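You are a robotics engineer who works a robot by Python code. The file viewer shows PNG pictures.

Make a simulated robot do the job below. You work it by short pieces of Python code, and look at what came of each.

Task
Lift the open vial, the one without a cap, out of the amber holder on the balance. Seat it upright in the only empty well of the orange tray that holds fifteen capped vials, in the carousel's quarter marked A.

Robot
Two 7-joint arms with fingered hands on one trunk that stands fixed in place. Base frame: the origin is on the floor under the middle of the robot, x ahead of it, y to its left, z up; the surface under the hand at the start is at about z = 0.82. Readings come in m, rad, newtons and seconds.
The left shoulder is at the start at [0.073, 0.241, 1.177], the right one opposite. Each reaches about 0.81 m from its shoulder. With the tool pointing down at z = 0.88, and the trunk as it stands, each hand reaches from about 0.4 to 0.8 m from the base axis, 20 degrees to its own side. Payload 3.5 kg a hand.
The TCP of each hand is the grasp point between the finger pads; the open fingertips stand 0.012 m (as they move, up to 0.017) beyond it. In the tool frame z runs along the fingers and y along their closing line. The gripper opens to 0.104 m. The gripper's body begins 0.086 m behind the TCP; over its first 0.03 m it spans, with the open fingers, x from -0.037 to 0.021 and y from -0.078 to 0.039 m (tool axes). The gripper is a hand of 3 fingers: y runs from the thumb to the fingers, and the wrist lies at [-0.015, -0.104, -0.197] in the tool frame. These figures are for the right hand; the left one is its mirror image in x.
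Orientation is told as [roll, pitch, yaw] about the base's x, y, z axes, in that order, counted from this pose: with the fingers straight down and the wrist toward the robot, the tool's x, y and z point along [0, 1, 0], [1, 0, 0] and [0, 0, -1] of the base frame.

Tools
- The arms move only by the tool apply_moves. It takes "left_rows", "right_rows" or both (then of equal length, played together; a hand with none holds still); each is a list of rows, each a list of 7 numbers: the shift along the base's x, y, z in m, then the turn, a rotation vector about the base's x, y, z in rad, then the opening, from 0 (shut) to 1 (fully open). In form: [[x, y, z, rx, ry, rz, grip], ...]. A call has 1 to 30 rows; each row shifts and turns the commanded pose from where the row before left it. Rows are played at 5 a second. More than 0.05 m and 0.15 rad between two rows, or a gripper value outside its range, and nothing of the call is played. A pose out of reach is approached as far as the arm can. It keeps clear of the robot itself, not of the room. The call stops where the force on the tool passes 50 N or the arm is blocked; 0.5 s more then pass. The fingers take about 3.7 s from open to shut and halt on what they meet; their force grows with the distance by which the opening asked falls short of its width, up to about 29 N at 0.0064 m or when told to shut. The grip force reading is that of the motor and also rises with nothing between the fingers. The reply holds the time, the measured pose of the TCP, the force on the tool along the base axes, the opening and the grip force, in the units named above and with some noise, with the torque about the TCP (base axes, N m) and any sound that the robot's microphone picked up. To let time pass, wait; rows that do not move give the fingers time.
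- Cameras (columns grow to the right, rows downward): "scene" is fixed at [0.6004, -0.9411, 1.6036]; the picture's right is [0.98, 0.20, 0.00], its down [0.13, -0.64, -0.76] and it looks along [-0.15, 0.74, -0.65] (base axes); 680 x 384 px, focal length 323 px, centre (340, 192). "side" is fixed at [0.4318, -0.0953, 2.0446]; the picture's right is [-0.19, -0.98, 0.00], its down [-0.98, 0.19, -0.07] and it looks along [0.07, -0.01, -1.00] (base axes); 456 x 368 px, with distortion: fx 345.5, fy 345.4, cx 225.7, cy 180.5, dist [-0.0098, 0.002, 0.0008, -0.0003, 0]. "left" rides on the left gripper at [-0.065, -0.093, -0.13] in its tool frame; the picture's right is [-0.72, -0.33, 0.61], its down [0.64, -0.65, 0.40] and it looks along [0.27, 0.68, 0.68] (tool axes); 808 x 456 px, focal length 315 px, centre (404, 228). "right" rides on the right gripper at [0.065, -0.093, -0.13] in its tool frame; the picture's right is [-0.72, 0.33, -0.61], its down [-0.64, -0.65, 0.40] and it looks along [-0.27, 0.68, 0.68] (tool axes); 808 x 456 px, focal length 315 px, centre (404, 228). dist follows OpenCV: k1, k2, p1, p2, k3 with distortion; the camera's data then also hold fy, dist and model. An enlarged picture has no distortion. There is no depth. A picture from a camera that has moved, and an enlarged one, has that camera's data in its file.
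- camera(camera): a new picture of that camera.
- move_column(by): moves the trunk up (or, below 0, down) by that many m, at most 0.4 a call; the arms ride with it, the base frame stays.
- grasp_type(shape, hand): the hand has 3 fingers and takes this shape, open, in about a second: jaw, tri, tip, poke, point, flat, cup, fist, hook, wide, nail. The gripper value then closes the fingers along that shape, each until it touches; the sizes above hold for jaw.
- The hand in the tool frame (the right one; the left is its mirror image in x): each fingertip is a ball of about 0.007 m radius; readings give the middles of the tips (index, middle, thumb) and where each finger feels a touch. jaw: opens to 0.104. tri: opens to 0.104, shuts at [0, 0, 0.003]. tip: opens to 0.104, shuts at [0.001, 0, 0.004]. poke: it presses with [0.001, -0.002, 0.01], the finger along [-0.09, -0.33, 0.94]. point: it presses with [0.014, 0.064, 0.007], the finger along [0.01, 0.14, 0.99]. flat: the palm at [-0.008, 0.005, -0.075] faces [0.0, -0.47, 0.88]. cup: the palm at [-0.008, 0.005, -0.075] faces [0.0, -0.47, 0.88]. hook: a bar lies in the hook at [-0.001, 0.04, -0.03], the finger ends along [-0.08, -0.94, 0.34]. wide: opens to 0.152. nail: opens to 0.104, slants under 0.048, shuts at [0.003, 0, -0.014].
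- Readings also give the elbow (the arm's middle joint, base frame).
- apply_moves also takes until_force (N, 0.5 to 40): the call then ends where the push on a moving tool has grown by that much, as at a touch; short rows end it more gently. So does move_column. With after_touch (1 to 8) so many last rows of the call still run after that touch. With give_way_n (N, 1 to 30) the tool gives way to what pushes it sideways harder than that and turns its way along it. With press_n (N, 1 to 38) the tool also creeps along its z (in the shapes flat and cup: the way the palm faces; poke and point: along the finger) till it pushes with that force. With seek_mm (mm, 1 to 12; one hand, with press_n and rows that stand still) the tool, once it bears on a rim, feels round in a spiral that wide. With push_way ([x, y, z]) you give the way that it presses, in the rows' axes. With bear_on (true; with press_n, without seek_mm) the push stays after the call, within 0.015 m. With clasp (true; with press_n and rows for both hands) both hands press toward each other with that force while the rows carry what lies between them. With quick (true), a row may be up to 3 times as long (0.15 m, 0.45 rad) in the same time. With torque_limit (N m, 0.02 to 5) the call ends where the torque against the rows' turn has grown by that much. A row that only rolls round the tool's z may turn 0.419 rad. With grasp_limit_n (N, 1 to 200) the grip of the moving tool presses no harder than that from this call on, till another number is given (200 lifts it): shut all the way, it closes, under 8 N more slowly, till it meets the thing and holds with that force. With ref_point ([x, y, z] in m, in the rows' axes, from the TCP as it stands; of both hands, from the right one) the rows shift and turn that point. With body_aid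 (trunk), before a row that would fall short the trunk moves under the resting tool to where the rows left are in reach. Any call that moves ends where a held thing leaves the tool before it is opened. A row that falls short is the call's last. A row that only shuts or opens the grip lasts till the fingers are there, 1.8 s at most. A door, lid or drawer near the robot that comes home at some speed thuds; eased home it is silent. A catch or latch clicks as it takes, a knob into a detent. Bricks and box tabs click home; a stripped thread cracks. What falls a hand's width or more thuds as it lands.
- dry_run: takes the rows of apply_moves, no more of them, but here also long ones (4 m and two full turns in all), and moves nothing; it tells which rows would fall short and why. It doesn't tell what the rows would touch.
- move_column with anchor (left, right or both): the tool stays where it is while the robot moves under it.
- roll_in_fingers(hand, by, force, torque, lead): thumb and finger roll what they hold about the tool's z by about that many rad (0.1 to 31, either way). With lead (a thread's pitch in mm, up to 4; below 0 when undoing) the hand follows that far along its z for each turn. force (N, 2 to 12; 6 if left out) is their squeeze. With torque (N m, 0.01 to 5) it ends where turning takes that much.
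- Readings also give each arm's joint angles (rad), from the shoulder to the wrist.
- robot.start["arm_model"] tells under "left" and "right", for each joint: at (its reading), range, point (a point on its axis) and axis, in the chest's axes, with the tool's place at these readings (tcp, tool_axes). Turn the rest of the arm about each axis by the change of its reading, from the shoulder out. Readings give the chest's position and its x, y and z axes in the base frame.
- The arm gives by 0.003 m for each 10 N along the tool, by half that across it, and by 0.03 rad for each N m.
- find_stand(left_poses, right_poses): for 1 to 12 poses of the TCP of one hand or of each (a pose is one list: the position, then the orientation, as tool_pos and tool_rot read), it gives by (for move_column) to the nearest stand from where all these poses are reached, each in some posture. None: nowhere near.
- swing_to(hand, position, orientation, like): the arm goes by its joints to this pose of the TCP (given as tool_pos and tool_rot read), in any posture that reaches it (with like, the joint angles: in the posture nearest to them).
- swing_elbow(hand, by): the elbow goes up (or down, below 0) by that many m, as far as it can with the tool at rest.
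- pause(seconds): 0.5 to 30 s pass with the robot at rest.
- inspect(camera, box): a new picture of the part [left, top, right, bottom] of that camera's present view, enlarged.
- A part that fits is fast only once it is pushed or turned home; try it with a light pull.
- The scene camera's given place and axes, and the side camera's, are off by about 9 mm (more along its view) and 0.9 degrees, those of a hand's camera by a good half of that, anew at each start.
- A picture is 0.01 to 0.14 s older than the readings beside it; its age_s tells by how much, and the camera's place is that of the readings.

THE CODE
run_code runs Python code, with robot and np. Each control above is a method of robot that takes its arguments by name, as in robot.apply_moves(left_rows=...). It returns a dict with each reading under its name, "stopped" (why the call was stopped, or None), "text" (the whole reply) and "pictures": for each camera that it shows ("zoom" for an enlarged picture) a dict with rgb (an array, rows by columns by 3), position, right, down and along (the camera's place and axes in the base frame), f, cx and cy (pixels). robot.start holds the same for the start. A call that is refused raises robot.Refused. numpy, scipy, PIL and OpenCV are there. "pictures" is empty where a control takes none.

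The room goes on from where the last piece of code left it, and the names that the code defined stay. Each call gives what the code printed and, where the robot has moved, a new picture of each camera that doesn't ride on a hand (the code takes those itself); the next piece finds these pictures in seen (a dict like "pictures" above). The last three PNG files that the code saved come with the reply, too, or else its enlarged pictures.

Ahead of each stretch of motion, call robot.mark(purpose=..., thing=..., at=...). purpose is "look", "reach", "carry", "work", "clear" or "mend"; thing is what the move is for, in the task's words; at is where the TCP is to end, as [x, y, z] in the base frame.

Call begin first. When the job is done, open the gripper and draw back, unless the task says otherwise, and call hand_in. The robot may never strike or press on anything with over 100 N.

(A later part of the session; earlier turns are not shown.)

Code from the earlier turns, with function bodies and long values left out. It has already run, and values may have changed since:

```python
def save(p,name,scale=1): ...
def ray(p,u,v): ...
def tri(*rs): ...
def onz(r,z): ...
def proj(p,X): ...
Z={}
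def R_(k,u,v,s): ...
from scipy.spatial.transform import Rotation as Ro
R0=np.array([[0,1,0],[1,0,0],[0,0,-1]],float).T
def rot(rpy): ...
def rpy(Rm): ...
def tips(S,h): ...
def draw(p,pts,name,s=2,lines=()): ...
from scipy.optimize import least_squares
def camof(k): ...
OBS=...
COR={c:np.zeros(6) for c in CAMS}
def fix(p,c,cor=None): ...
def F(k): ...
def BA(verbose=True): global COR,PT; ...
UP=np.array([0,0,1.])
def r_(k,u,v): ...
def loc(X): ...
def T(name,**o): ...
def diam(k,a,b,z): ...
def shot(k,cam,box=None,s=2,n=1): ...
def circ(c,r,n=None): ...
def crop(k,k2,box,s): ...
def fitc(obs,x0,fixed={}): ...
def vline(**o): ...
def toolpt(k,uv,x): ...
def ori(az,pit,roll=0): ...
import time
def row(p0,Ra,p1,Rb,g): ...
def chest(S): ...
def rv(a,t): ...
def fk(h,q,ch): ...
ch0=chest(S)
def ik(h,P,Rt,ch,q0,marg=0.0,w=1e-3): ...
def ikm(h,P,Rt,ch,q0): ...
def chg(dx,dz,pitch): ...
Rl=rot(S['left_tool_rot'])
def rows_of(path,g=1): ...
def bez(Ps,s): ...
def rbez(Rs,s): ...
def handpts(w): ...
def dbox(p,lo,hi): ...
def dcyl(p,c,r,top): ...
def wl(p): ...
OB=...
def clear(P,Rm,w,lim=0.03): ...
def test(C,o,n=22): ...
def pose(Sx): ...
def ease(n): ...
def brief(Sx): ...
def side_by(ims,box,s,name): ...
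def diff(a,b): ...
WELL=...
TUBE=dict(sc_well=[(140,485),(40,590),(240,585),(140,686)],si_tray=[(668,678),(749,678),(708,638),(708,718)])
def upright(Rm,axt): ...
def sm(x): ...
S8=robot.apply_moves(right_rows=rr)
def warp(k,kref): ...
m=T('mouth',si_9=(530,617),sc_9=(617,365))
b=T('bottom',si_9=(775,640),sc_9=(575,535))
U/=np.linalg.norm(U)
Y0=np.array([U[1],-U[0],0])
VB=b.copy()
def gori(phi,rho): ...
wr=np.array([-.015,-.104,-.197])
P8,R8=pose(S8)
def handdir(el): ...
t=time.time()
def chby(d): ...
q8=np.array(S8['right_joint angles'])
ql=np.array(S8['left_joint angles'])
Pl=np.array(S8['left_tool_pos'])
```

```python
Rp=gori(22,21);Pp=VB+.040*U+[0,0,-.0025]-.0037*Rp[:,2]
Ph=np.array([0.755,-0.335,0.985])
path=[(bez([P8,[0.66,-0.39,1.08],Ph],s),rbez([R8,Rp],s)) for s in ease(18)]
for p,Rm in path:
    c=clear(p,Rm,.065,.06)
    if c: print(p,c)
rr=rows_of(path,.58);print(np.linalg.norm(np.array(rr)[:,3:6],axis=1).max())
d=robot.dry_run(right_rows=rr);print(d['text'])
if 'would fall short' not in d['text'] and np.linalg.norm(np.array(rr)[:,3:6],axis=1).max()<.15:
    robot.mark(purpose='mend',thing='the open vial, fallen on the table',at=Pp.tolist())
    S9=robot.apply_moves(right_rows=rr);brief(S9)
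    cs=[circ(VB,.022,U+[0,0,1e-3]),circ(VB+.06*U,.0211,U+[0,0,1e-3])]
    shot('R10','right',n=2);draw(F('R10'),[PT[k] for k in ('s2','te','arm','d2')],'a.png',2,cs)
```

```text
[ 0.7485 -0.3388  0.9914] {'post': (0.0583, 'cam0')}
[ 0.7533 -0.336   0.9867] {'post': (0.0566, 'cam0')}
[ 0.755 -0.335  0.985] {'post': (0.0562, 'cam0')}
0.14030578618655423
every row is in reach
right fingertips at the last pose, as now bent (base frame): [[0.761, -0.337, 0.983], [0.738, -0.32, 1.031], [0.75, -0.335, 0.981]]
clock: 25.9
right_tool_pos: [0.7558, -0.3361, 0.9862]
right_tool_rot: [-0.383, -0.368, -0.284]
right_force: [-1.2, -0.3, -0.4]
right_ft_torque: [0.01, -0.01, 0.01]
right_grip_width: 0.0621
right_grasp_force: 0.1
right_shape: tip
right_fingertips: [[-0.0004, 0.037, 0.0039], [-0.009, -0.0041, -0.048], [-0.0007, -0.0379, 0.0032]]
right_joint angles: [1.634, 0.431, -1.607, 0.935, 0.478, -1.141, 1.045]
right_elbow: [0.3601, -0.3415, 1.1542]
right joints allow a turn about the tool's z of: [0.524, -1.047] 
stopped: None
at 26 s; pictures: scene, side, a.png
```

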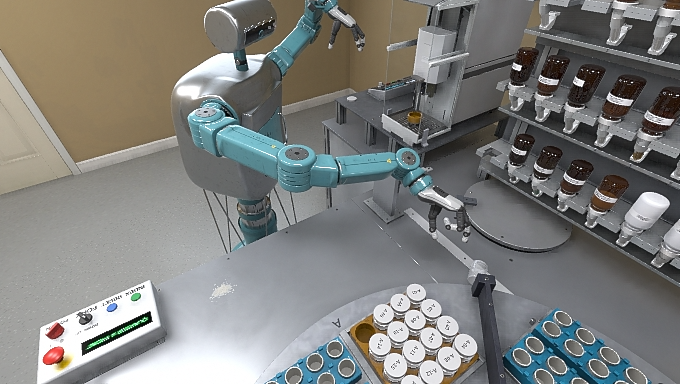

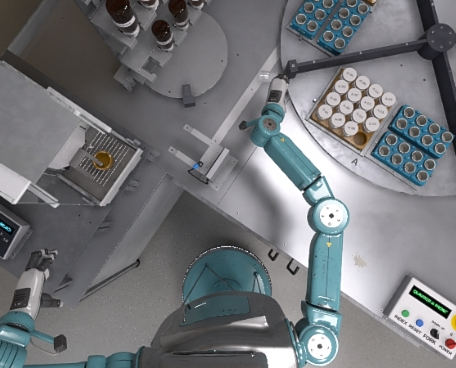

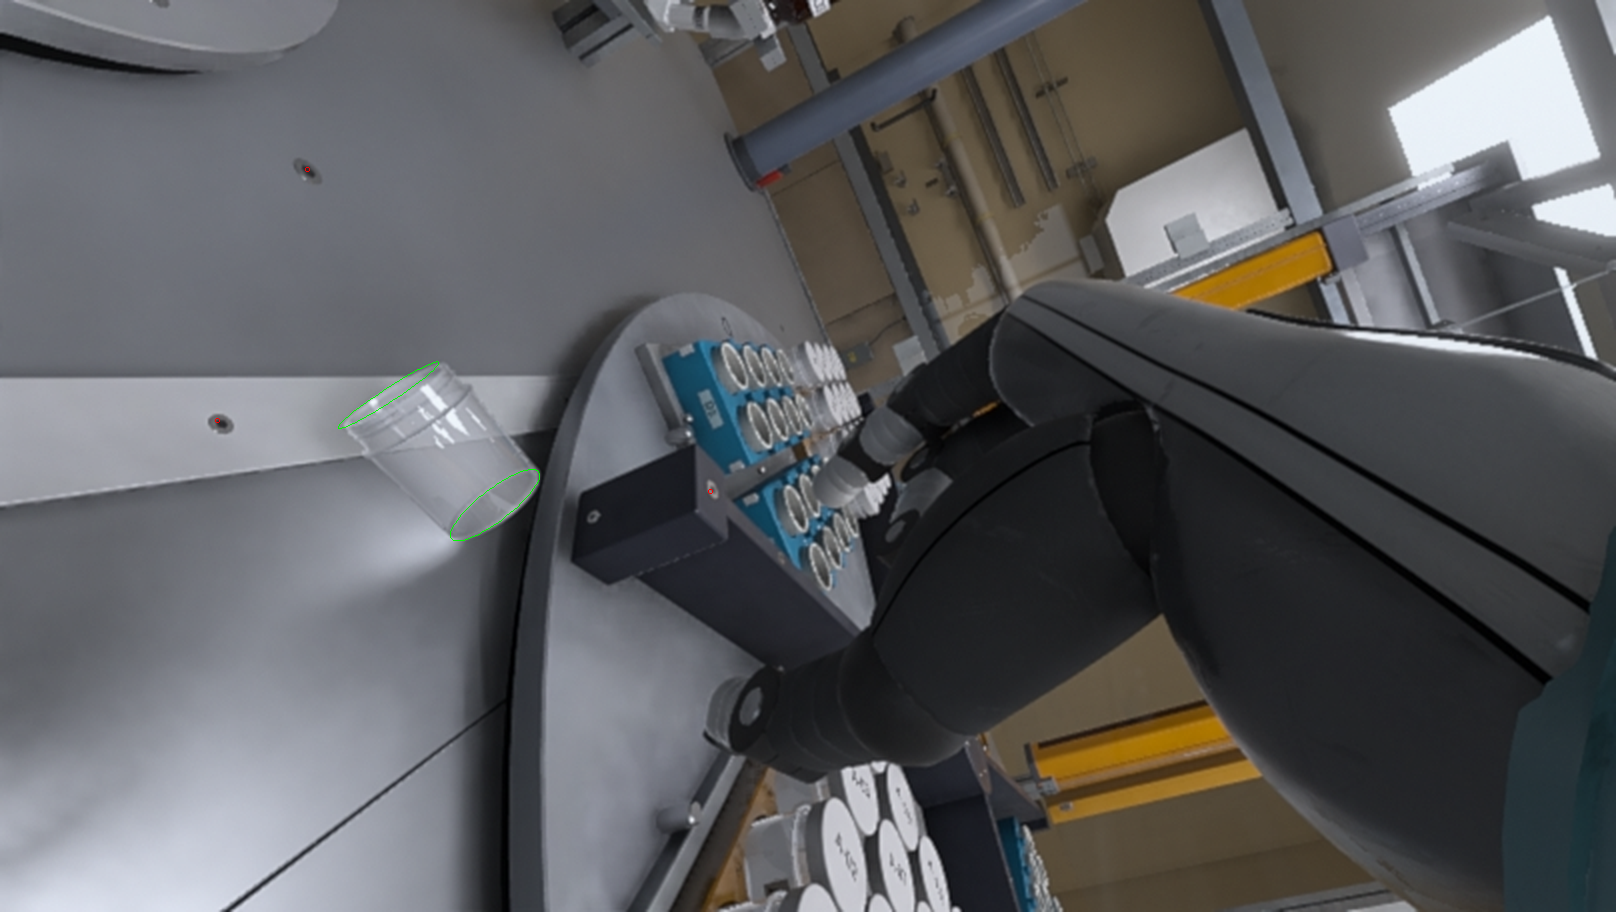

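```python
shot('R10z','right',[90,160,300,290],n=3)
S10=robot.move_column(by=-0.21,anchor='right');print(S10['text'])
save(Z['R10z'],'a.png',2)
```

```text
clock: 29.7
left_tool_pos: [0.345, 0.3304, 1.0344]
left_tool_rot: [-0.001, -0.003, 0.002]
left_force: [0.2, 0.0, 0.2]
left_ft_torque: [-0.04, 0.02, -0.01]
left_grip_width: 0.1039
left_grasp_force: 0.0
left_shape: jaw
left_fingertips: [[-0.0058, 0.0582, 0.0027], [0.0112, 0.0589, 0.0036], [-0.0003, -0.0587, 0.0017]]
left_joint angles: [2.885, 1.417, -1.208, 2.274, -1.096, 2.009, -2.166]
left_elbow: [0.1934, 0.5345, 1.0303]
right_tool_pos: [0.7557, -0.3365, 0.9866]
right_tool_rot: [-0.383, -0.37, -0.284]
right_force: [0.4, -0.4, -0.2]
right_ft_torque: [-0.01, -0.02, -0.04]
right_grip_width: 0.0621
right_grasp_force: 0.1
right_shape: tip
right_fingertips: [[-0.0004, 0.037, 0.0039], [-0.009, -0.0041, -0.048], [-0.0007, -0.0379, 0.0032]]
right_joint angles: [2.203, 0.635, -1.417, 1.381, 0.656, -1.59, 0.805]
right_elbow: [0.4049, -0.3991, 1.0316]
trunk travel left (down, up): [-0.066, 0.688]
chest position: [0.1364, 0.0001, 0.9743]
chest axes: [[0.9243, 0.0, -0.3817], [0.0, 1.0, 0.0], [0.3817, 0.0, 0.9243]]
at 30 s; pictures: scene, side, a.png
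```

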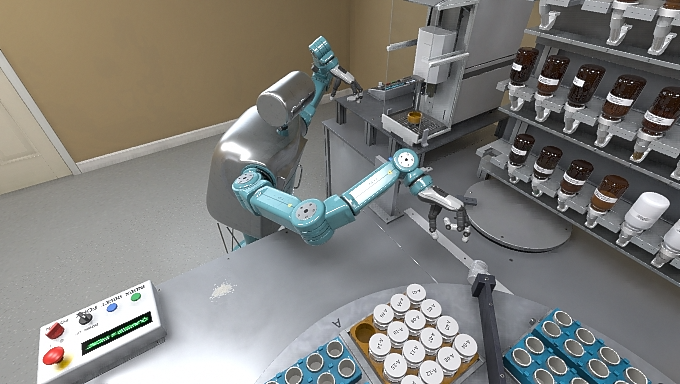

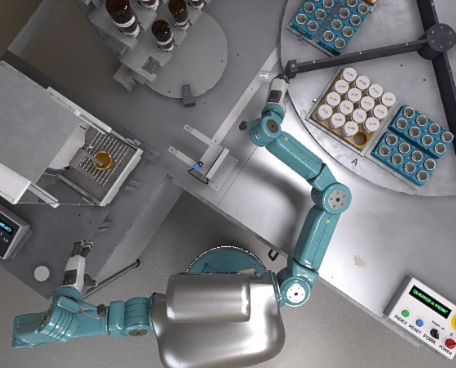

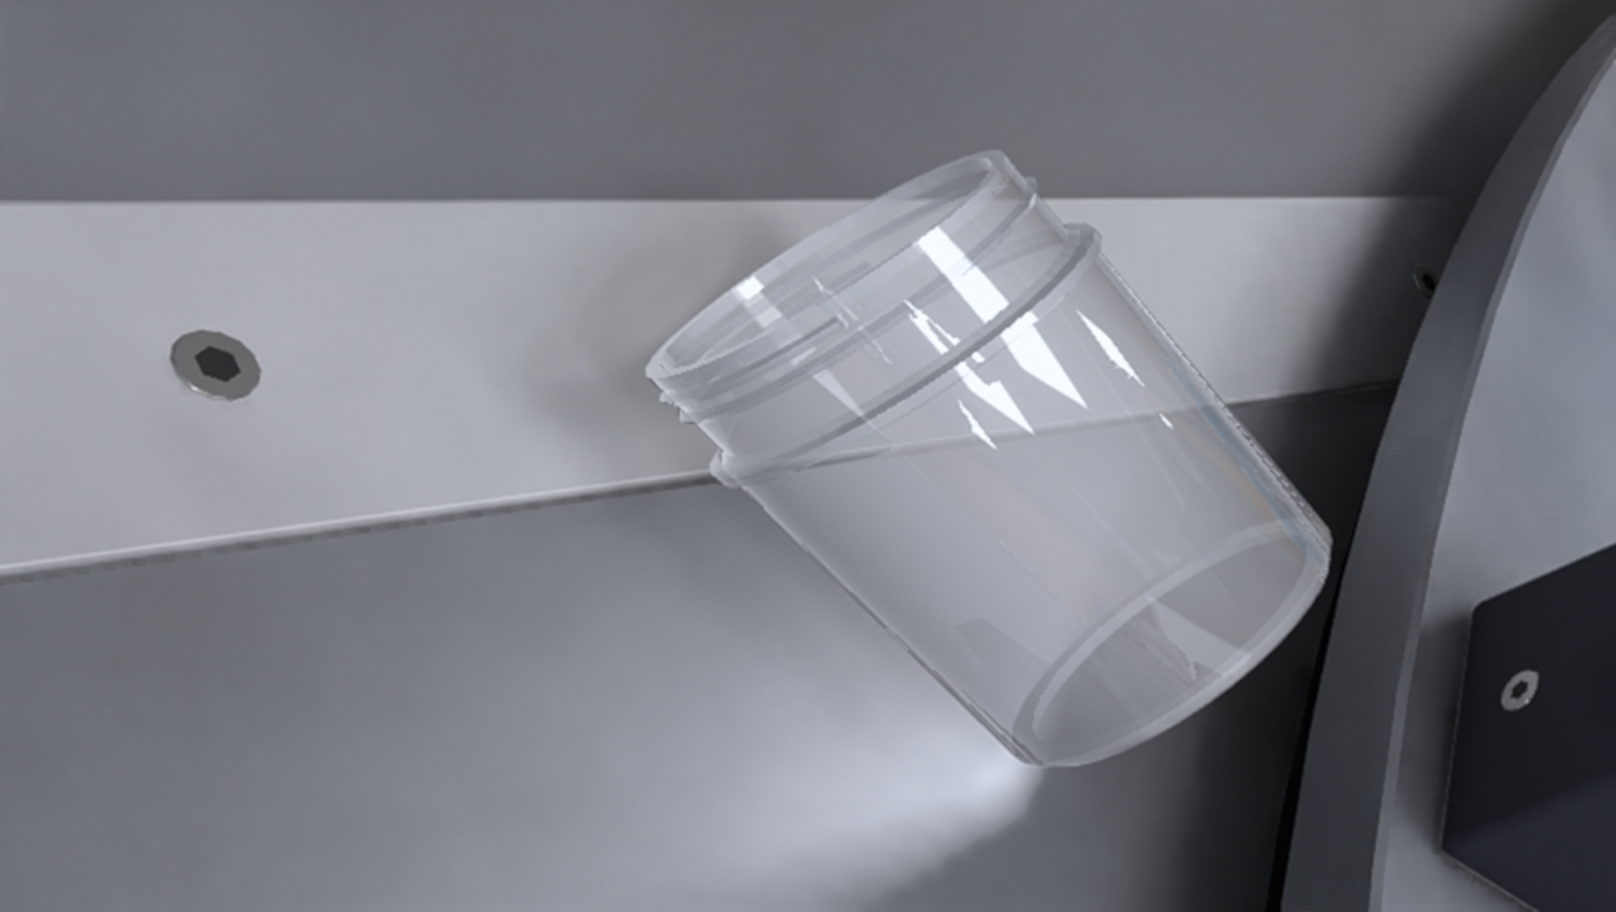

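```python
OBS['s2'].update(R10z=(217,364),si_9=(412,809),sc_9=(458,290));OBS['te'].update(R10=(307,171),si_9=(207,298),sc_9=(967,309));OBS['arm'].update(R10=(713,489),si_9=(1027,456),sc_9=(702,511),R8=(40,686))
OBS['c01']['R8']=(533,587);OBS['c04']['R8']=(432,310)
BA(False);print(COR,{k:PT[k] for k in ('s2','te','td','tc','arm','c09','c14')})
def fitv(sil,rimp,botp,b0,a0,rb=None,verbose=True):
    a0=np.array(a0,float);e1=np.cross(a0,[.3,.5,.8]);e1/=np.linalg.norm(e1);e2=np.cross(a0,e1)
    RS=[[r_(k,*uv) for k,l in o.items() for uv in l] for o in (sil,rimp,botp)]
    tt=np.linspace(0,2*np.pi,1441)
    def un(x):
        a=a0+x[3]*e1+x[4]*e2;return x[:3],a/np.linalg.norm(a),x[5],x[6]
    def res(x):
        b,a,r,h=un(x);f1=np.cross(a,e1);f1/=np.linalg.norm(f1);f2=np.cross(a,f1);ring=np.outer(np.cos(tt),f1)+np.outer(np.sin(tt),f2);out=[]
        for o,d in RS[0]:
            n=np.cross(d,a);out.append(abs((o-b)@n)/np.linalg.norm(n)-r)
        for rs,c,rr_ in ((RS[1],b+h*a,.0211),(RS[2],b,.0216)):
            for o,d in rs: out.append(np.linalg.norm(np.cross(c+rr_*ring-o,d),axis=1).min())
        return np.r_[out,(r-.0222)*1,(h-.059)*.7]
    o=least_squares(res,np.r_[b0,0,0,.0222,.059],diff_step=None,x_scale=[.001]*3+[.02]*2+[.001]*2)
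    if verbose: print(un(o.x),np.round(o.fun*1000,1))
    return un(o.x)
VB,Ua,_,_=fitv(dict(R10z=[(780,523),(1000,738),(1120,278),(1310,508)],si_10=[(600,316),(980,358),(520,790),(920,830)],sc_9=[(510,400),(487,495),(697,445)]),
 dict(R10z=[(646,372),(997,150),(800,240),(900,186),(700,310)],si_10=[(405,311),(350,765),(356,500)],sc_9=[(590,305),(660,322),(545,320)]),
 dict(R10z=[(1060,767),(1160,735),(1260,660),(1322,588)],si_10=[(1033,450),(1015,620),(975,790)],sc_9=[(490,540),(520,566)]),VB,U)
U=Ua*[1,1,0];U/=np.linalg.norm(U);Y0=np.array([U[1],-U[0],0])
w=fitc(WELL,[.575,-.578,.884,.024]);W=np.r_[w[0][:2],0];tb=fitc(TUBE,[.52,-.65,.9,.02])[0];print(w,tb)
P10,R10=pose(S10);ch1=chest(S10)
for phi,rho in [(22,20),(25,20),(25,22),(28,22)]:
    Rp=gori(phi,rho);Pp=VB+.040*Ua+[0,0,-.0025]-.0037*Rp[:,2]
    Rw=ori(-3,phi);Pw=W+[0,0,.858+.04]+.0025*ori(-3,0)[:,2]-.0037*Rw[:,2]
    print(phi,rho,np.linalg.norm(Pp+Rp@wr-fk('right',q8,ch1)[2][1]),clear(Pp,Rp,.044),clear(Pw,Rw,.044),clear(Pw+[0,0,.008],Rw,.044))
    print(robot.dry_run(right_rows=rows_of([(P10,R10),(Pp+[0,0,.05],Rp),(Pp,Rp),(Pp+[-.05,0,.08],Rp),(Pw+[0,0,.08],Rw),(Pw,Rw)],.58))['text'].split('\n')[0])
```

```text
{'scene': array([-0.0026, -0.0094, -0.0154,  0.008 , -0.013 ,  0.0051]), 'side': array([ 0.0026, -0.0016, -0.0097,  0.0013, -0.0104,  0.0019]), 'left': array([-0.0004,  0.0041, -0.008 ,  0.0022, -0.004 ,  0.0092]), 'right': array([-0.0013,  0.0032,  0.0023,  0.0069,  0.0032,  0.0045])} {'s2': array([ 0.8336, -0.2603,  0.8245]), 'te': array([ 0.9721, -0.2358,  0.8205]), 'td': array([ 0.8169, -0.0827,  0.8211]), 'tc': array([ 0.4027, -0.1214,  0.8215]), 'arm': array([ 0.8542, -0.4002,  0.9233]), 'c09': array([ 0.6081, -0.545 ,  0.9187]), 'c14': array([ 0.608 , -0.617 ,  0.9191])}
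(array([ 0.851 , -0.3517,  0.8428]), array([0.2733, 0.9604, 0.0544]), np.float64(0.022207564752976923), np.float64(0.05950829894545818)) [-0.2 -0.8 -0.   0.2  0.1 -0.2 -0.2 -0.2  0.9  0.2  0.2  0.   0.1  0.2
  0.   0.1  0.   0.2  0.1  0.1  0.1  0.   0.7  0.   0.3  0.1  0.3  0.
  0.3  1.2  0.5  0.   0.4]
(array([ 0.5729, -0.5813,  0.8831,  0.0241]), np.float64(0.00028)) [ 0.5136 -0.6412  0.9073  0.0181]
22 20 0.5679643156678383 {'table': (0.0042, 'thb0')} {'c14': (0.0039, 'idx0'), 'tray': (0.0063, 'thb0'), 'tube': (-0.0032, 'mid2'), 'c09': (0.0016, 'thb0')} {'c14': (0.0039, 'idx0'), 'tray': (0.0143, 'thb0'), 'tube': (-0.0017, 'mid2'), 'c09': (0.0016, 'thb0')}
every row is in reach
25 20 0.5722850656010757 {'table': (0.0042, 'thb0')} {'c14': (0.0039, 'idx0'), 'tray': (0.0063, 'thb0'), 'tube': (-0.003, 'mid2'), 'c09': (0.0016, 'thb0')} {'c14': (0.0039, 'idx0'), 'tray': (0.0143, 'thb0'), 'tube': (-0.0002, 'mid2'), 'c09': (0.0016, 'thb0')}
every row is in reach
25 22 0.5676005446889696 {'table': (0.0032, 'thb0')} {'c14': (0.0039, 'idx0'), 'tray': (0.0063, 'thb0'), 'tube': (-0.003, 'mid2'), 'c09': (0.0016, 'thb0')} {'c14': (0.0039, 'idx0'), 'tray': (0.0143, 'thb0'), 'tube': (-0.0002, 'mid2'), 'c09': (0.0016, 'thb0')}
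every row is in reach
28 22 0.5723511430610699 {'table': (0.0032, 'thb0')} {'c14': (0.0038, 'idx0'), 'tray': (0.0063, 'thb0'), 'tube': (-0.0021, 'mid2'), 'c09': (0.0015, 'thb0')} {'c14': (0.0038, 'idx0'), 'tray': (0.0143, 'thb0'), 'tube': (0.0016, 'mid2'), 'c09': (0.0015, 'thb0')}
every row is in reach
at 30 s; pictures: scene, side
```

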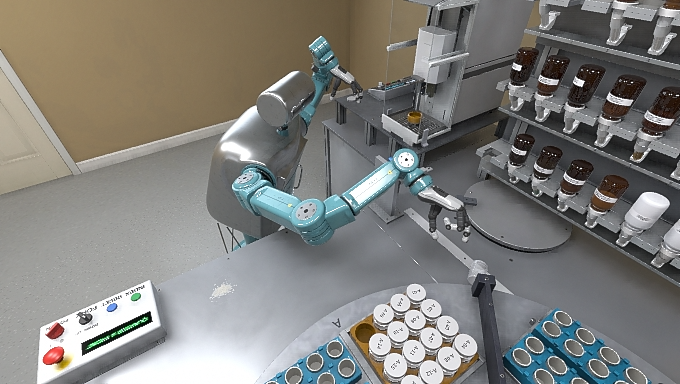

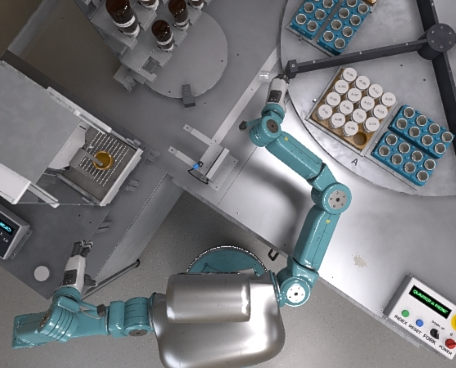

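```python
def gori(phi,rho):
    Rm=np.array([Ua,Y0,np.cross(Ua,Y0)]).T
    Rm=Rm@Ro.from_rotvec([0,-np.radians(phi),0]).as_matrix()
    return Ro.from_rotvec(-Ua*np.radians(rho)).as_matrix()@Rm
Rp=gori(26,22);Dn=gori(0,22)[:,2]
Pp=VB+.040*Ua+.0025*Dn-.0037*Rp[:,2]+.0008*Rp[:,1]
Pq=Pp+[0,0,.004]
ctrl=[P10,Pq-0.09*Dn+[0,0,.01],Pq-0.05*Dn,Pq]
ss=ease(16);ss=1-(1-ss)**1.15
path=[(bez(ctrl,s),rbez([R10,Rp],min(1,s*1.5))) for s in ss]
OB['vial']=lambda p:np.hypot(max(0,np.linalg.norm(np.cross(p-VB,Ua))-.0233),max(0,-(p-VB)@Ua,(p-VB)@Ua-.06))
for p,Rm in path: print(p,clear(p,Rm,.061,.03))
rr=rows_of(path,.58)
d=robot.dry_run(right_rows=rr);print(d['text'])
if 'would fall short' not in d['text']:
    robot.mark(purpose='mend',thing='the open vial, fallen on the table',at=Pp.tolist())
    S11=robot.apply_moves(right_rows=rr);brief(S11);print(Pq,rpy(Rp),tips(S11,'right'))
    cs=[circ(VB,.0216,Ua),circ(VB+.0595*Ua,.0211,Ua)]
    shot('R11','right',[260,170,560,440],n=4);draw(F('R11'),list(tips(S11,'right'))+[PT['s2']],'a.png',2,cs)
    shot('sc_11','scene',[440,225,520,290],n=2);draw(F('sc_11'),tips(S11,'right'),'b.png',2,cs)
    shot('si_11','side',[240,55,295,100],3,n=2);draw(F('si_11'),tips(S11,'right'),'c.png',3,cs)
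```

```text
[ 0.7557 -0.3365  0.9866] {}
[ 0.7585 -0.3354  0.9849] {}
[ 0.7661 -0.3324  0.9802] {}
[ 0.777  -0.3282  0.9728] {}
[ 0.7896 -0.3236  0.9633] {}
[ 0.8024 -0.3193  0.952 ] {}
[ 0.8145 -0.3157  0.9395] {}
[ 0.8251 -0.3131  0.9262] {}
[ 0.8341 -0.3115  0.9127] {}
[ 0.8415 -0.3107  0.8996] {}
[ 0.8475 -0.3105  0.8872] {'vial': (0.024, 'thb0')}
[ 0.8523 -0.3107  0.8761] {'vial': (0.0153, 'thb0')}
[ 0.8562 -0.3111  0.8666] {'vial': (0.0094, 'thb0'), 'table': (0.021, 'thb0')}
[ 0.8592 -0.3114  0.8591] {'vial': (0.0062, 'thb0'), 'table': (0.0135, 'thb0')}
[ 0.8613 -0.3117  0.8539] {'vial': (0.0049, 'thb0'), 'table': (0.0083, 'thb0')}
[ 0.8625 -0.3119  0.8509] {'vial': (0.0045, 'thb0'), 'table': (0.0053, 'thb0')}
[ 0.8628 -0.3119  0.8501] {'vial': (0.0045, 'thb0'), 'table': (0.0045, 'thb0')}
every row is in reach
right fingertips at the last pose, as now bent (base frame): [[0.896, -0.323, 0.86], [0.845, -0.295, 0.892], [0.83, -0.302, 0.833]]
clock: 33.3
right_tool_pos: [0.8624, -0.3106, 0.8498]
right_tool_rot: [-0.396, -0.38, -0.3]
right_force: [-0.5, 0.2, -0.2]
right_ft_torque: [0.0, -0.01, 0.0]
right_grip_width: 0.0621
right_grasp_force: 0.1
right_shape: tip
right_fingertips: [[-0.0004, 0.037, 0.0039], [-0.009, -0.0041, -0.048], [-0.0007, -0.0379, 0.0032]]
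right_joint angles: [1.962, 0.246, -1.459, 0.658, 0.473, -1.161, 0.841]
right_elbow: [0.4576, -0.2857, 0.9662]
right joints allow a turn about the tool's z of: [0.175, -0.698] 
stopped: None
[ 0.8628 -0.3119  0.8501] [-0.3951 -0.3834 -0.2993] [[ 0.8959 -0.3229  0.8603]
 [ 0.8449 -0.2945  0.8926]
 [ 0.8292 -0.3023  0.8333]]
at 33 s; pictures: scene, side, a.png, b.png, c.png
```

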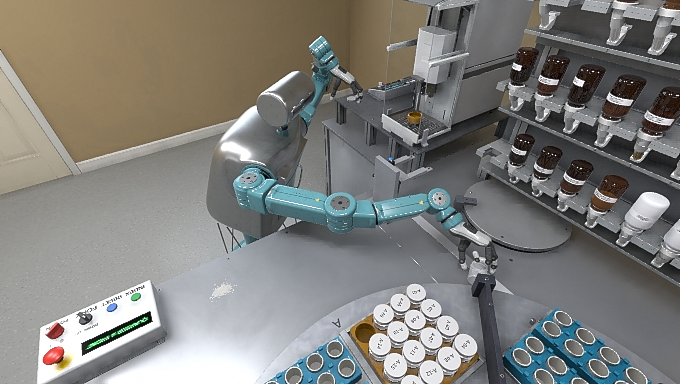

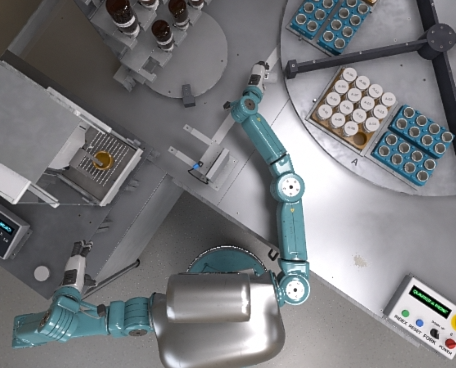

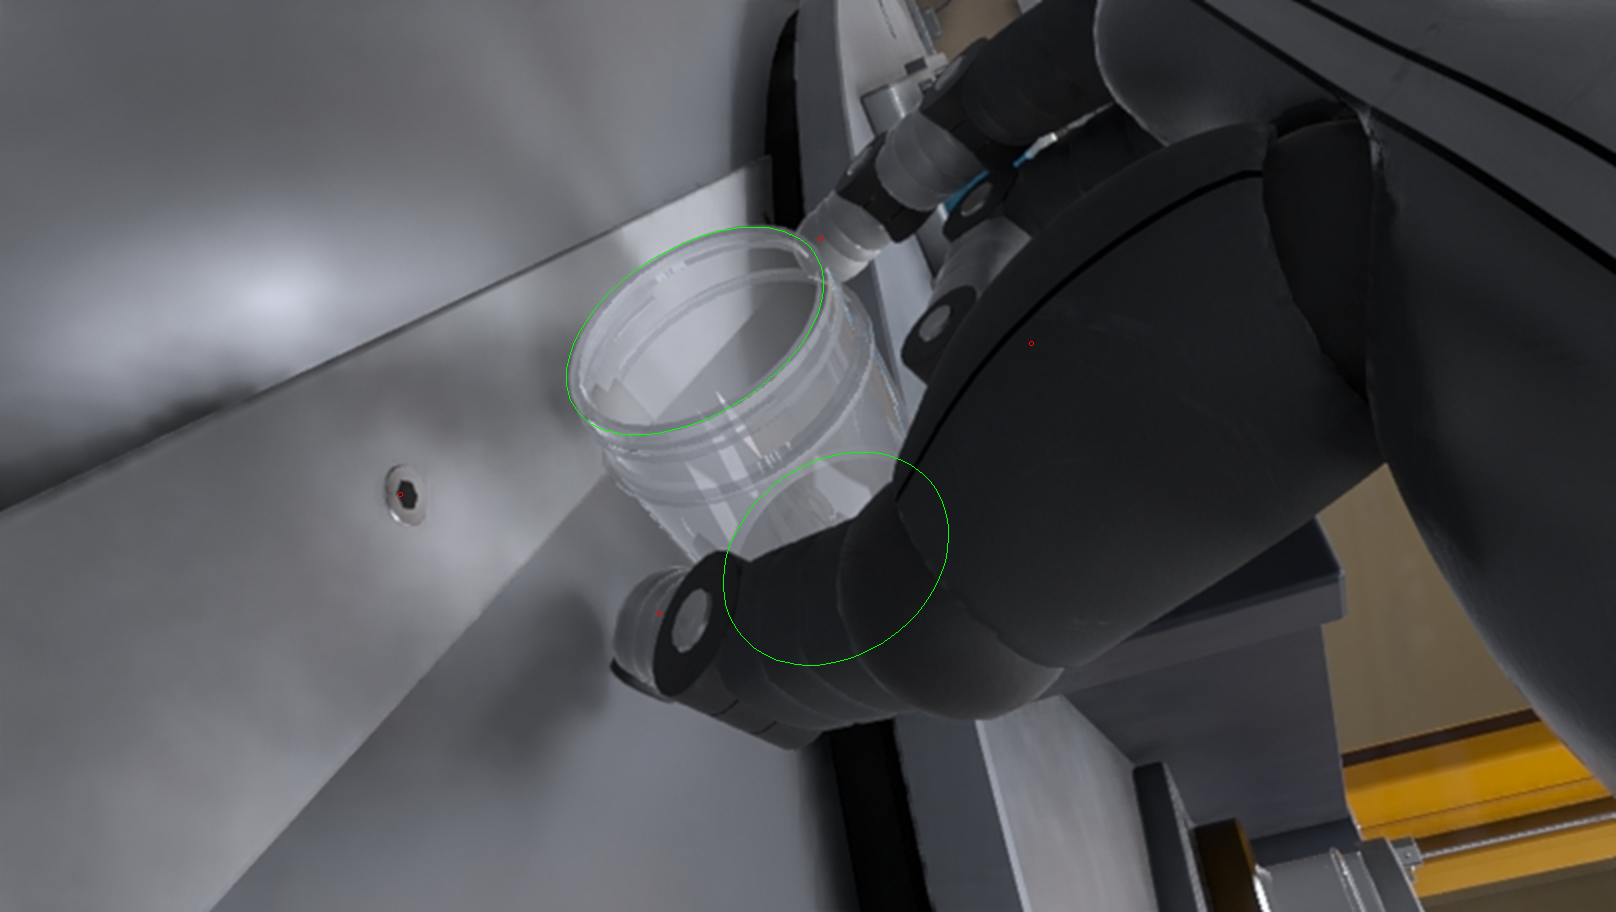

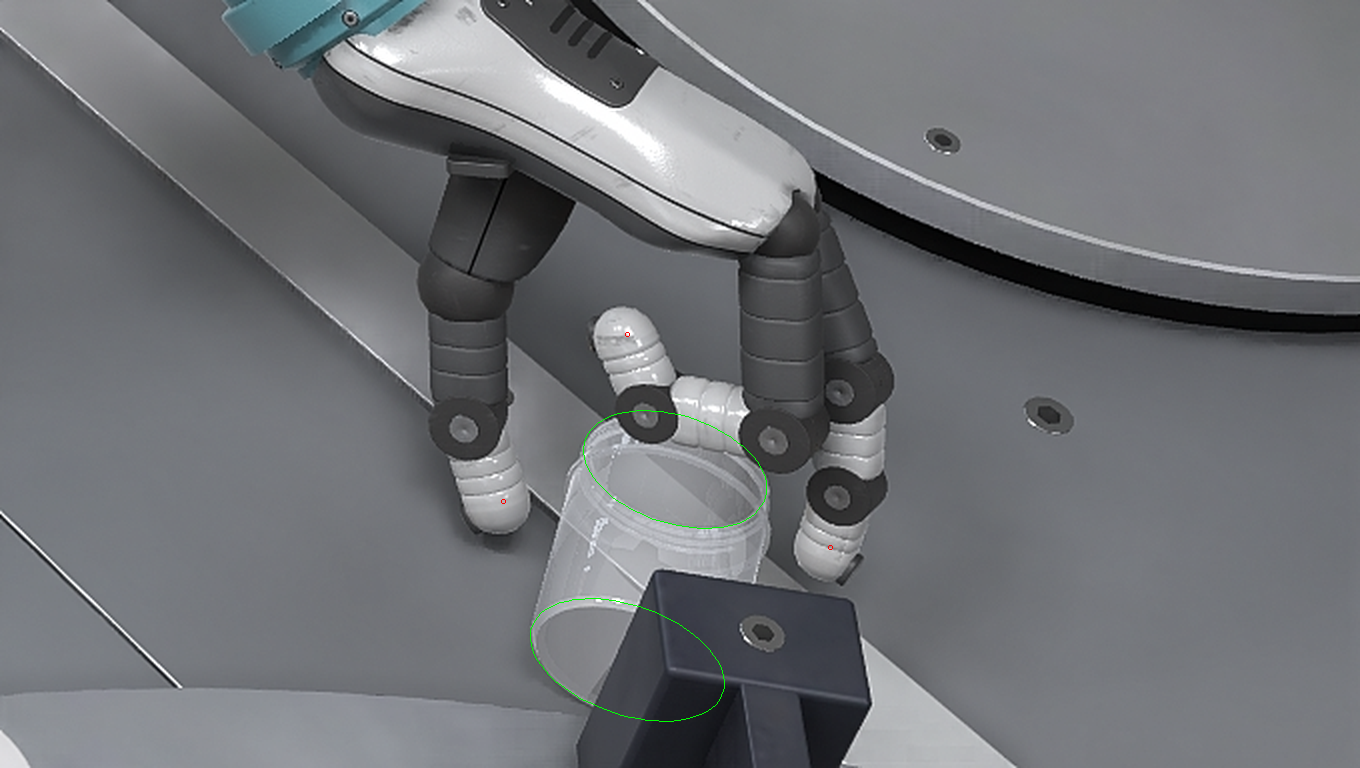

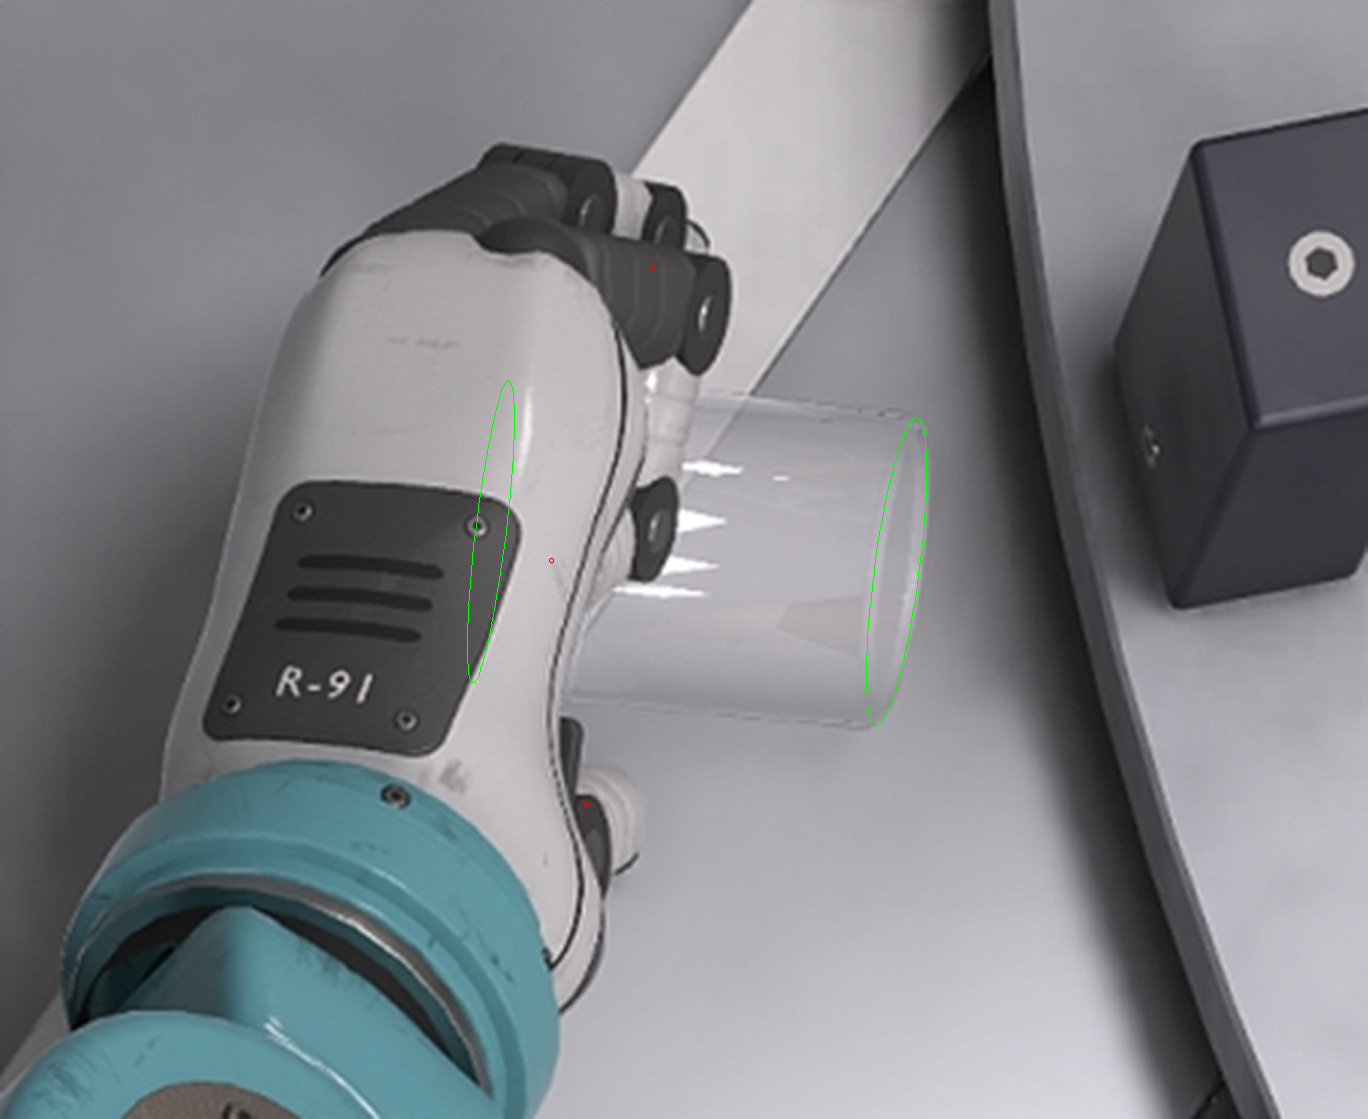

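```python
S12=robot.apply_moves(right_rows=[[.0004,0,-.002,0,0,0,.52],[.0004,0,-.002,0,0,0,.48],[0,0,0,0,0,0,0]],grasp_limit_n=3.5);brief(S12);print(tips(S12,'right'))
shot('R12','right',[260,170,560,440],n=2);draw(F('R12'),list(tips(S12,'right'))+[PT['s2']],'a.png',2,cs)
shot('sc_12','scene',[440,225,520,290],n=1);draw(F('sc_12'),tips(S12,'right'),'b.png',2,cs)
for t in tips(S12,'right')[[0,2]]: print((t-VB)@gori(0,22))
```

```text
clock: 35.1
right_tool_pos: [0.8643, -0.3109, 0.845]
right_tool_rot: [-0.396, -0.38, -0.3]
right_force: [0.6, 0.3, 0.0]
right_ft_torque: [-0.02, 0.01, 0.0]
right_grip_width: 0.0356
right_grasp_force: 3.7
right_shape: tip
right_fingertips: [[-0.0006, 0.0238, 0.004], [-0.0089, -0.0032, -0.0509], [0.0001, -0.0277, 0.0031]]
right_touch: [[0.0, 0.0192, 0.0043], -, [-0.0001, -0.0217, 0.0034]]
right_joint angles: [1.955, 0.239, -1.459, 0.641, 0.469, -1.148, 0.843]
right_elbow: [0.4564, -0.2834, 0.9658]
right joints allow a turn about the tool's z of: [0.175, -0.698] 
stopped: None
[[ 0.886  -0.3198  0.8506]
 [ 0.847  -0.2936  0.8906]
 [ 0.8404 -0.3047  0.832 ]]
[0.0407 0.0252 0.0042]
[ 0.0417 -0.0263  0.0035]
at 35 s; pictures: scene, side, a.png, b.png
```

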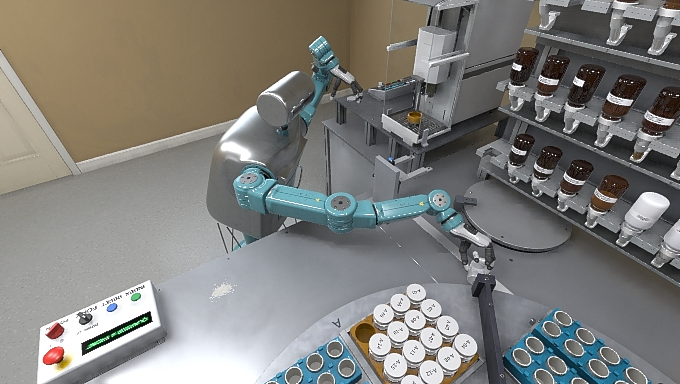

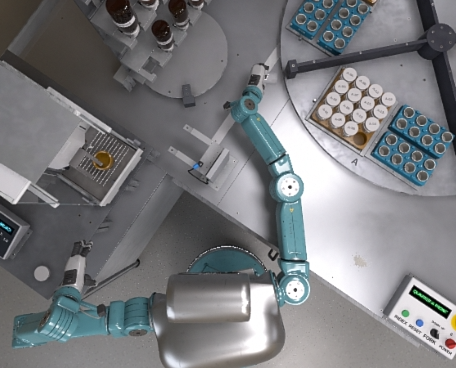

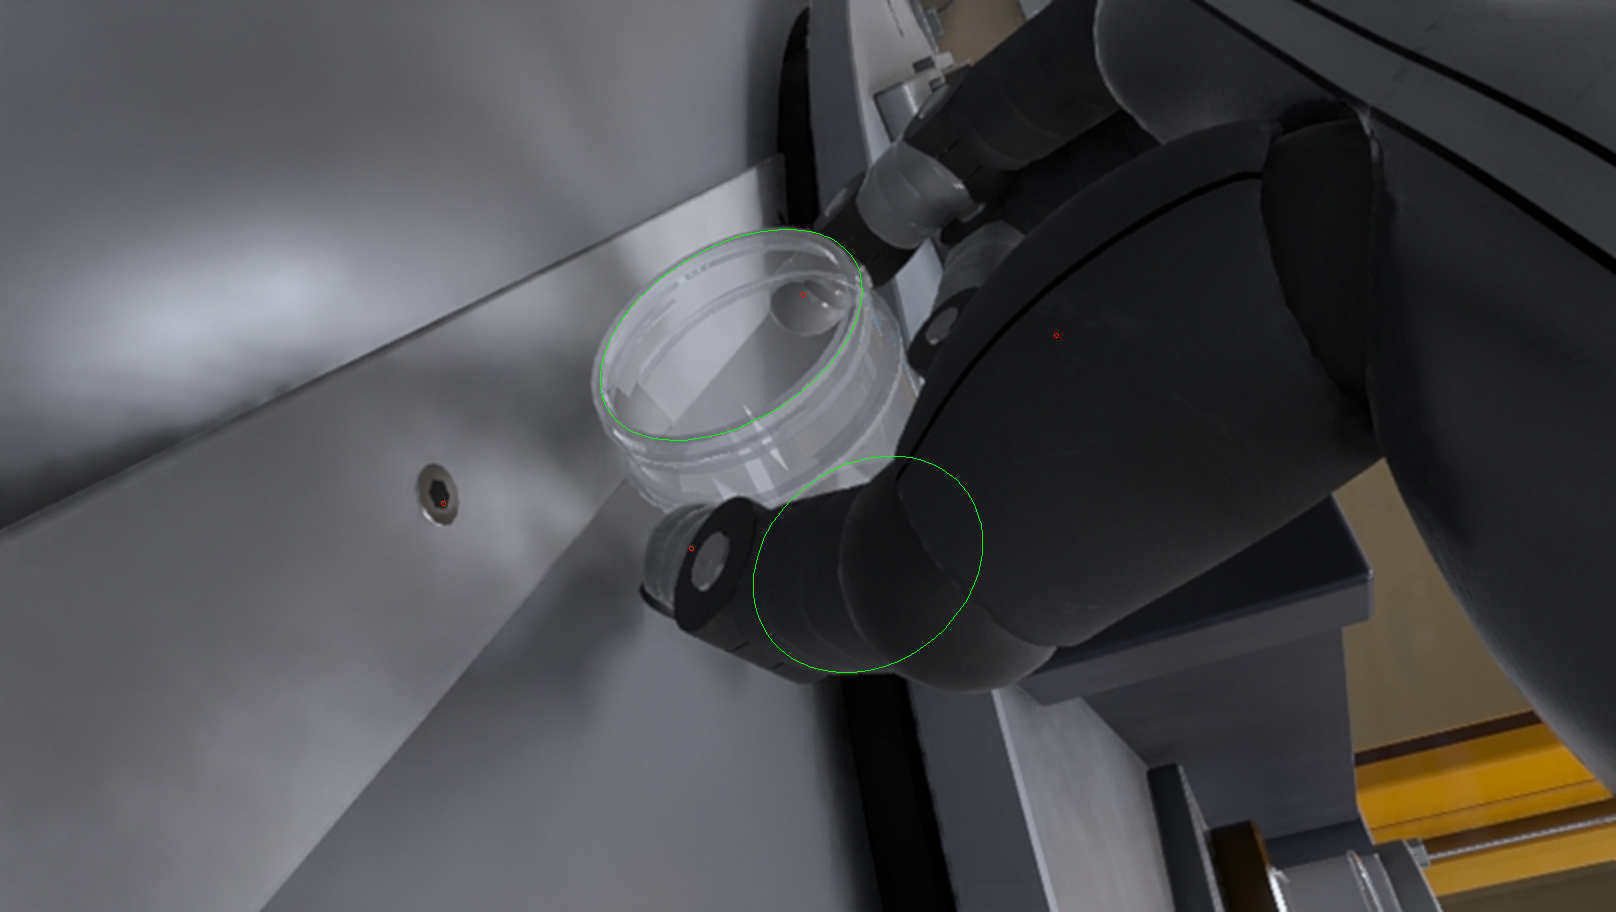

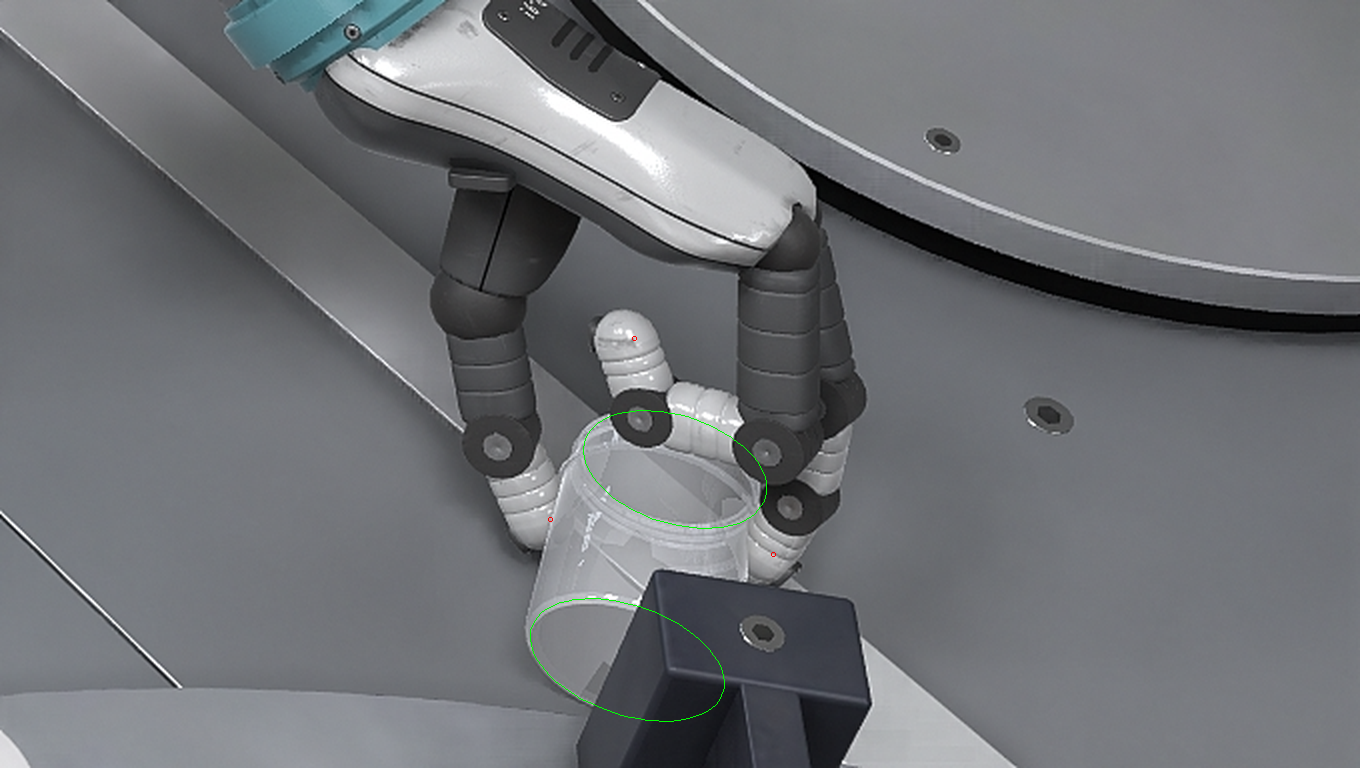

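```python
P12,R12=pose(S12)
axt=Rp.T@Ua;bt=Rp.T@(VB-Pp)+[0,-.0012,0];print(axt,bt)
Rmid=ori(-8,26);Pmid=np.array([0.60,-0.36,0.935])
ctrl=[P12,P12+[-.005,0,.04],P12+[-.08,0,.06],Pmid+[.06,.02,-.015],Pmid]
ss=ease(20)
path=[(bez(ctrl,s),rbez([R12,Rmid],sm((i-2)/18)*.5+.5*np.clip((i-2.5)/17,0,1))) for i,s in enumerate(ss)]
OB.pop('vial',None)
for p,Rm in path:
    ring=circ(p+Rm@bt,.0222,Rm@axt+[1e-4,0,0])[::6]
    print(p,clear(p,Rm,.04,.04),{k:round(float(min(f(x) for x in ring)),3) for k,f in OB.items() if min(f(x) for x in ring)<.05})
rr=rows_of(path,0);print(np.linalg.norm(np.array(rr)[:,3:6],axis=1).max())
d=robot.dry_run(right_rows=rr);print(d['text'])
if 'would fall short' not in d['text']:
    robot.mark(purpose='mend',thing='the open vial, lifted from the table and turned upright',at=Pmid.tolist())
    S13=robot.apply_moves(right_rows=rr);brief(S13)
    P13,R13=pose(S13)
    cs=[circ(P13+R13@bt,.0216,R13@axt),circ(P13+R13@(bt+.0595*axt),.0211,R13@axt)]
    shot('R13','right',[260,170,560,440],n=2);draw(F('R13'),[],'a.png',2,cs)
    def boxat(cam,X,r):
        u,v=proj(fix(seen[cam],cam),X);return [int(u-r),int(v-r),int(u+r),int(v+r)]
    Xc=P13+R13@(bt+.035*axt)
    shot('sc_13','scene',boxat('scene',Xc,30));draw(F('sc_13'),[],'b.png',2,cs)
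    shot('si_13','side',boxat('side',Xc,20),3);draw(F('si_13'),[],'c.png',3,cs)
```

```text
[ 0.8988  0.     -0.4384] [-0.037 -0.002  0.019]
[ 0.8643 -0.3109  0.845 ] {'table': (0.0034, 'thb0')} {'block': 0.029, 'table': -0.002, 'disc': 0.022}
[ 0.8641 -0.3109  0.8462] {'table': (0.0046, 'thb0')} {'block': 0.029, 'table': -0.001, 'disc': 0.022}
[ 0.8634 -0.3109  0.8494] {'table': (0.0078, 'thb0')} {'block': 0.029, 'table': 0.002, 'disc': 0.022}
[ 0.8616 -0.3109  0.8543] {'table': (0.0123, 'thb0')} {'block': 0.029, 'table': 0.007, 'disc': 0.021}
[ 0.8578 -0.311   0.8604] {'table': (0.0177, 'thb0')} {'block': 0.029, 'table': 0.01, 'disc': 0.021}
[ 0.8513 -0.3113  0.8673] {'table': (0.0239, 'thb0')} {'block': 0.028, 'table': 0.014, 'disc': 0.022}
[ 0.8414 -0.3119  0.8745] {'table': (0.0305, 'thb0')} {'block': 0.028, 'table': 0.018, 'disc': 0.022}
[ 0.8278 -0.3131  0.8818] {'table': (0.0373, 'thb0')} {'block': 0.029, 'table': 0.023, 'disc': 0.024}
[ 0.8103 -0.3149  0.8889] {} {'block': 0.037, 'table': 0.028, 'disc': 0.027}
[ 0.7892 -0.3177  0.8956] {'post': (0.0374, 'wr0')} {'table': 0.032, 'disc': 0.03}
[ 0.7655 -0.3212  0.9019] {'post': (0.0357, 'wr0')} {'table': 0.036, 'disc': 0.033}
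[ 0.7399 -0.3257  0.9076] {} {'table': 0.04, 'disc': 0.037}
[ 0.7139 -0.3307  0.9129] {} {'table': 0.044, 'disc': 0.042}
[ 0.6887 -0.3361  0.9176] {} {'table': 0.048, 'disc': 0.047}
[ 0.6655 -0.3416  0.9218] {} {}
[ 0.6452 -0.3467  0.9255] {} {}
[ 0.6286 -0.3513  0.9287] {} {}
[ 0.6159 -0.355   0.9314] {} {}
[ 0.607  -0.3577  0.9333] {} {}
[ 0.6018 -0.3594  0.9346] {} {}
[ 0.6   -0.36   0.935] {} {}
0.12650217366530983
every row is in reach
right fingertips at the last pose, as now bent (base frame): [[0.599, -0.384, 0.933], [0.55, -0.35, 0.949], [0.606, -0.333, 0.934]]
clock: 39.1
right_tool_pos: [0.8289, -0.3132, 0.8844]
right_tool_rot: [-0.035, -0.5, -0.633]
right_force: [1.1, -0.7, 1.3]
right_ft_torque: [-0.01, 0.01, 0.0]
right_grip_width: 0.0339
right_grasp_force: 3.5
right_shape: tip
right_fingertips: [[-0.0006, 0.0238, 0.004], [-0.0088, -0.0041, -0.0543], [0.0001, -0.0277, 0.0031]]
right_touch: [[0.0, 0.019, 0.0046], -, [-0.0006, -0.0219, 0.0024]]
right_joint angles: [1.639, 0.3, -0.686, 1.134, -0.129, -1.454, 0.915]
right_elbow: [0.4415, -0.3122, 0.8925]
right joints allow a turn about the tool's z of: [0.698, -1.571]
the right forearm leant on something, up to 20 N
stops so far: 1
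stopped in row 9 (right hand): the arm was blocked (forearm on something outside); the commanded pose is now the measured one 
stopped: stopped in row 9 (right hand): the arm was blocked (forearm on something outside); the commanded pose is now the measured one
at 39 s; pictures: scene, side, a.png, b.png, c.png
```

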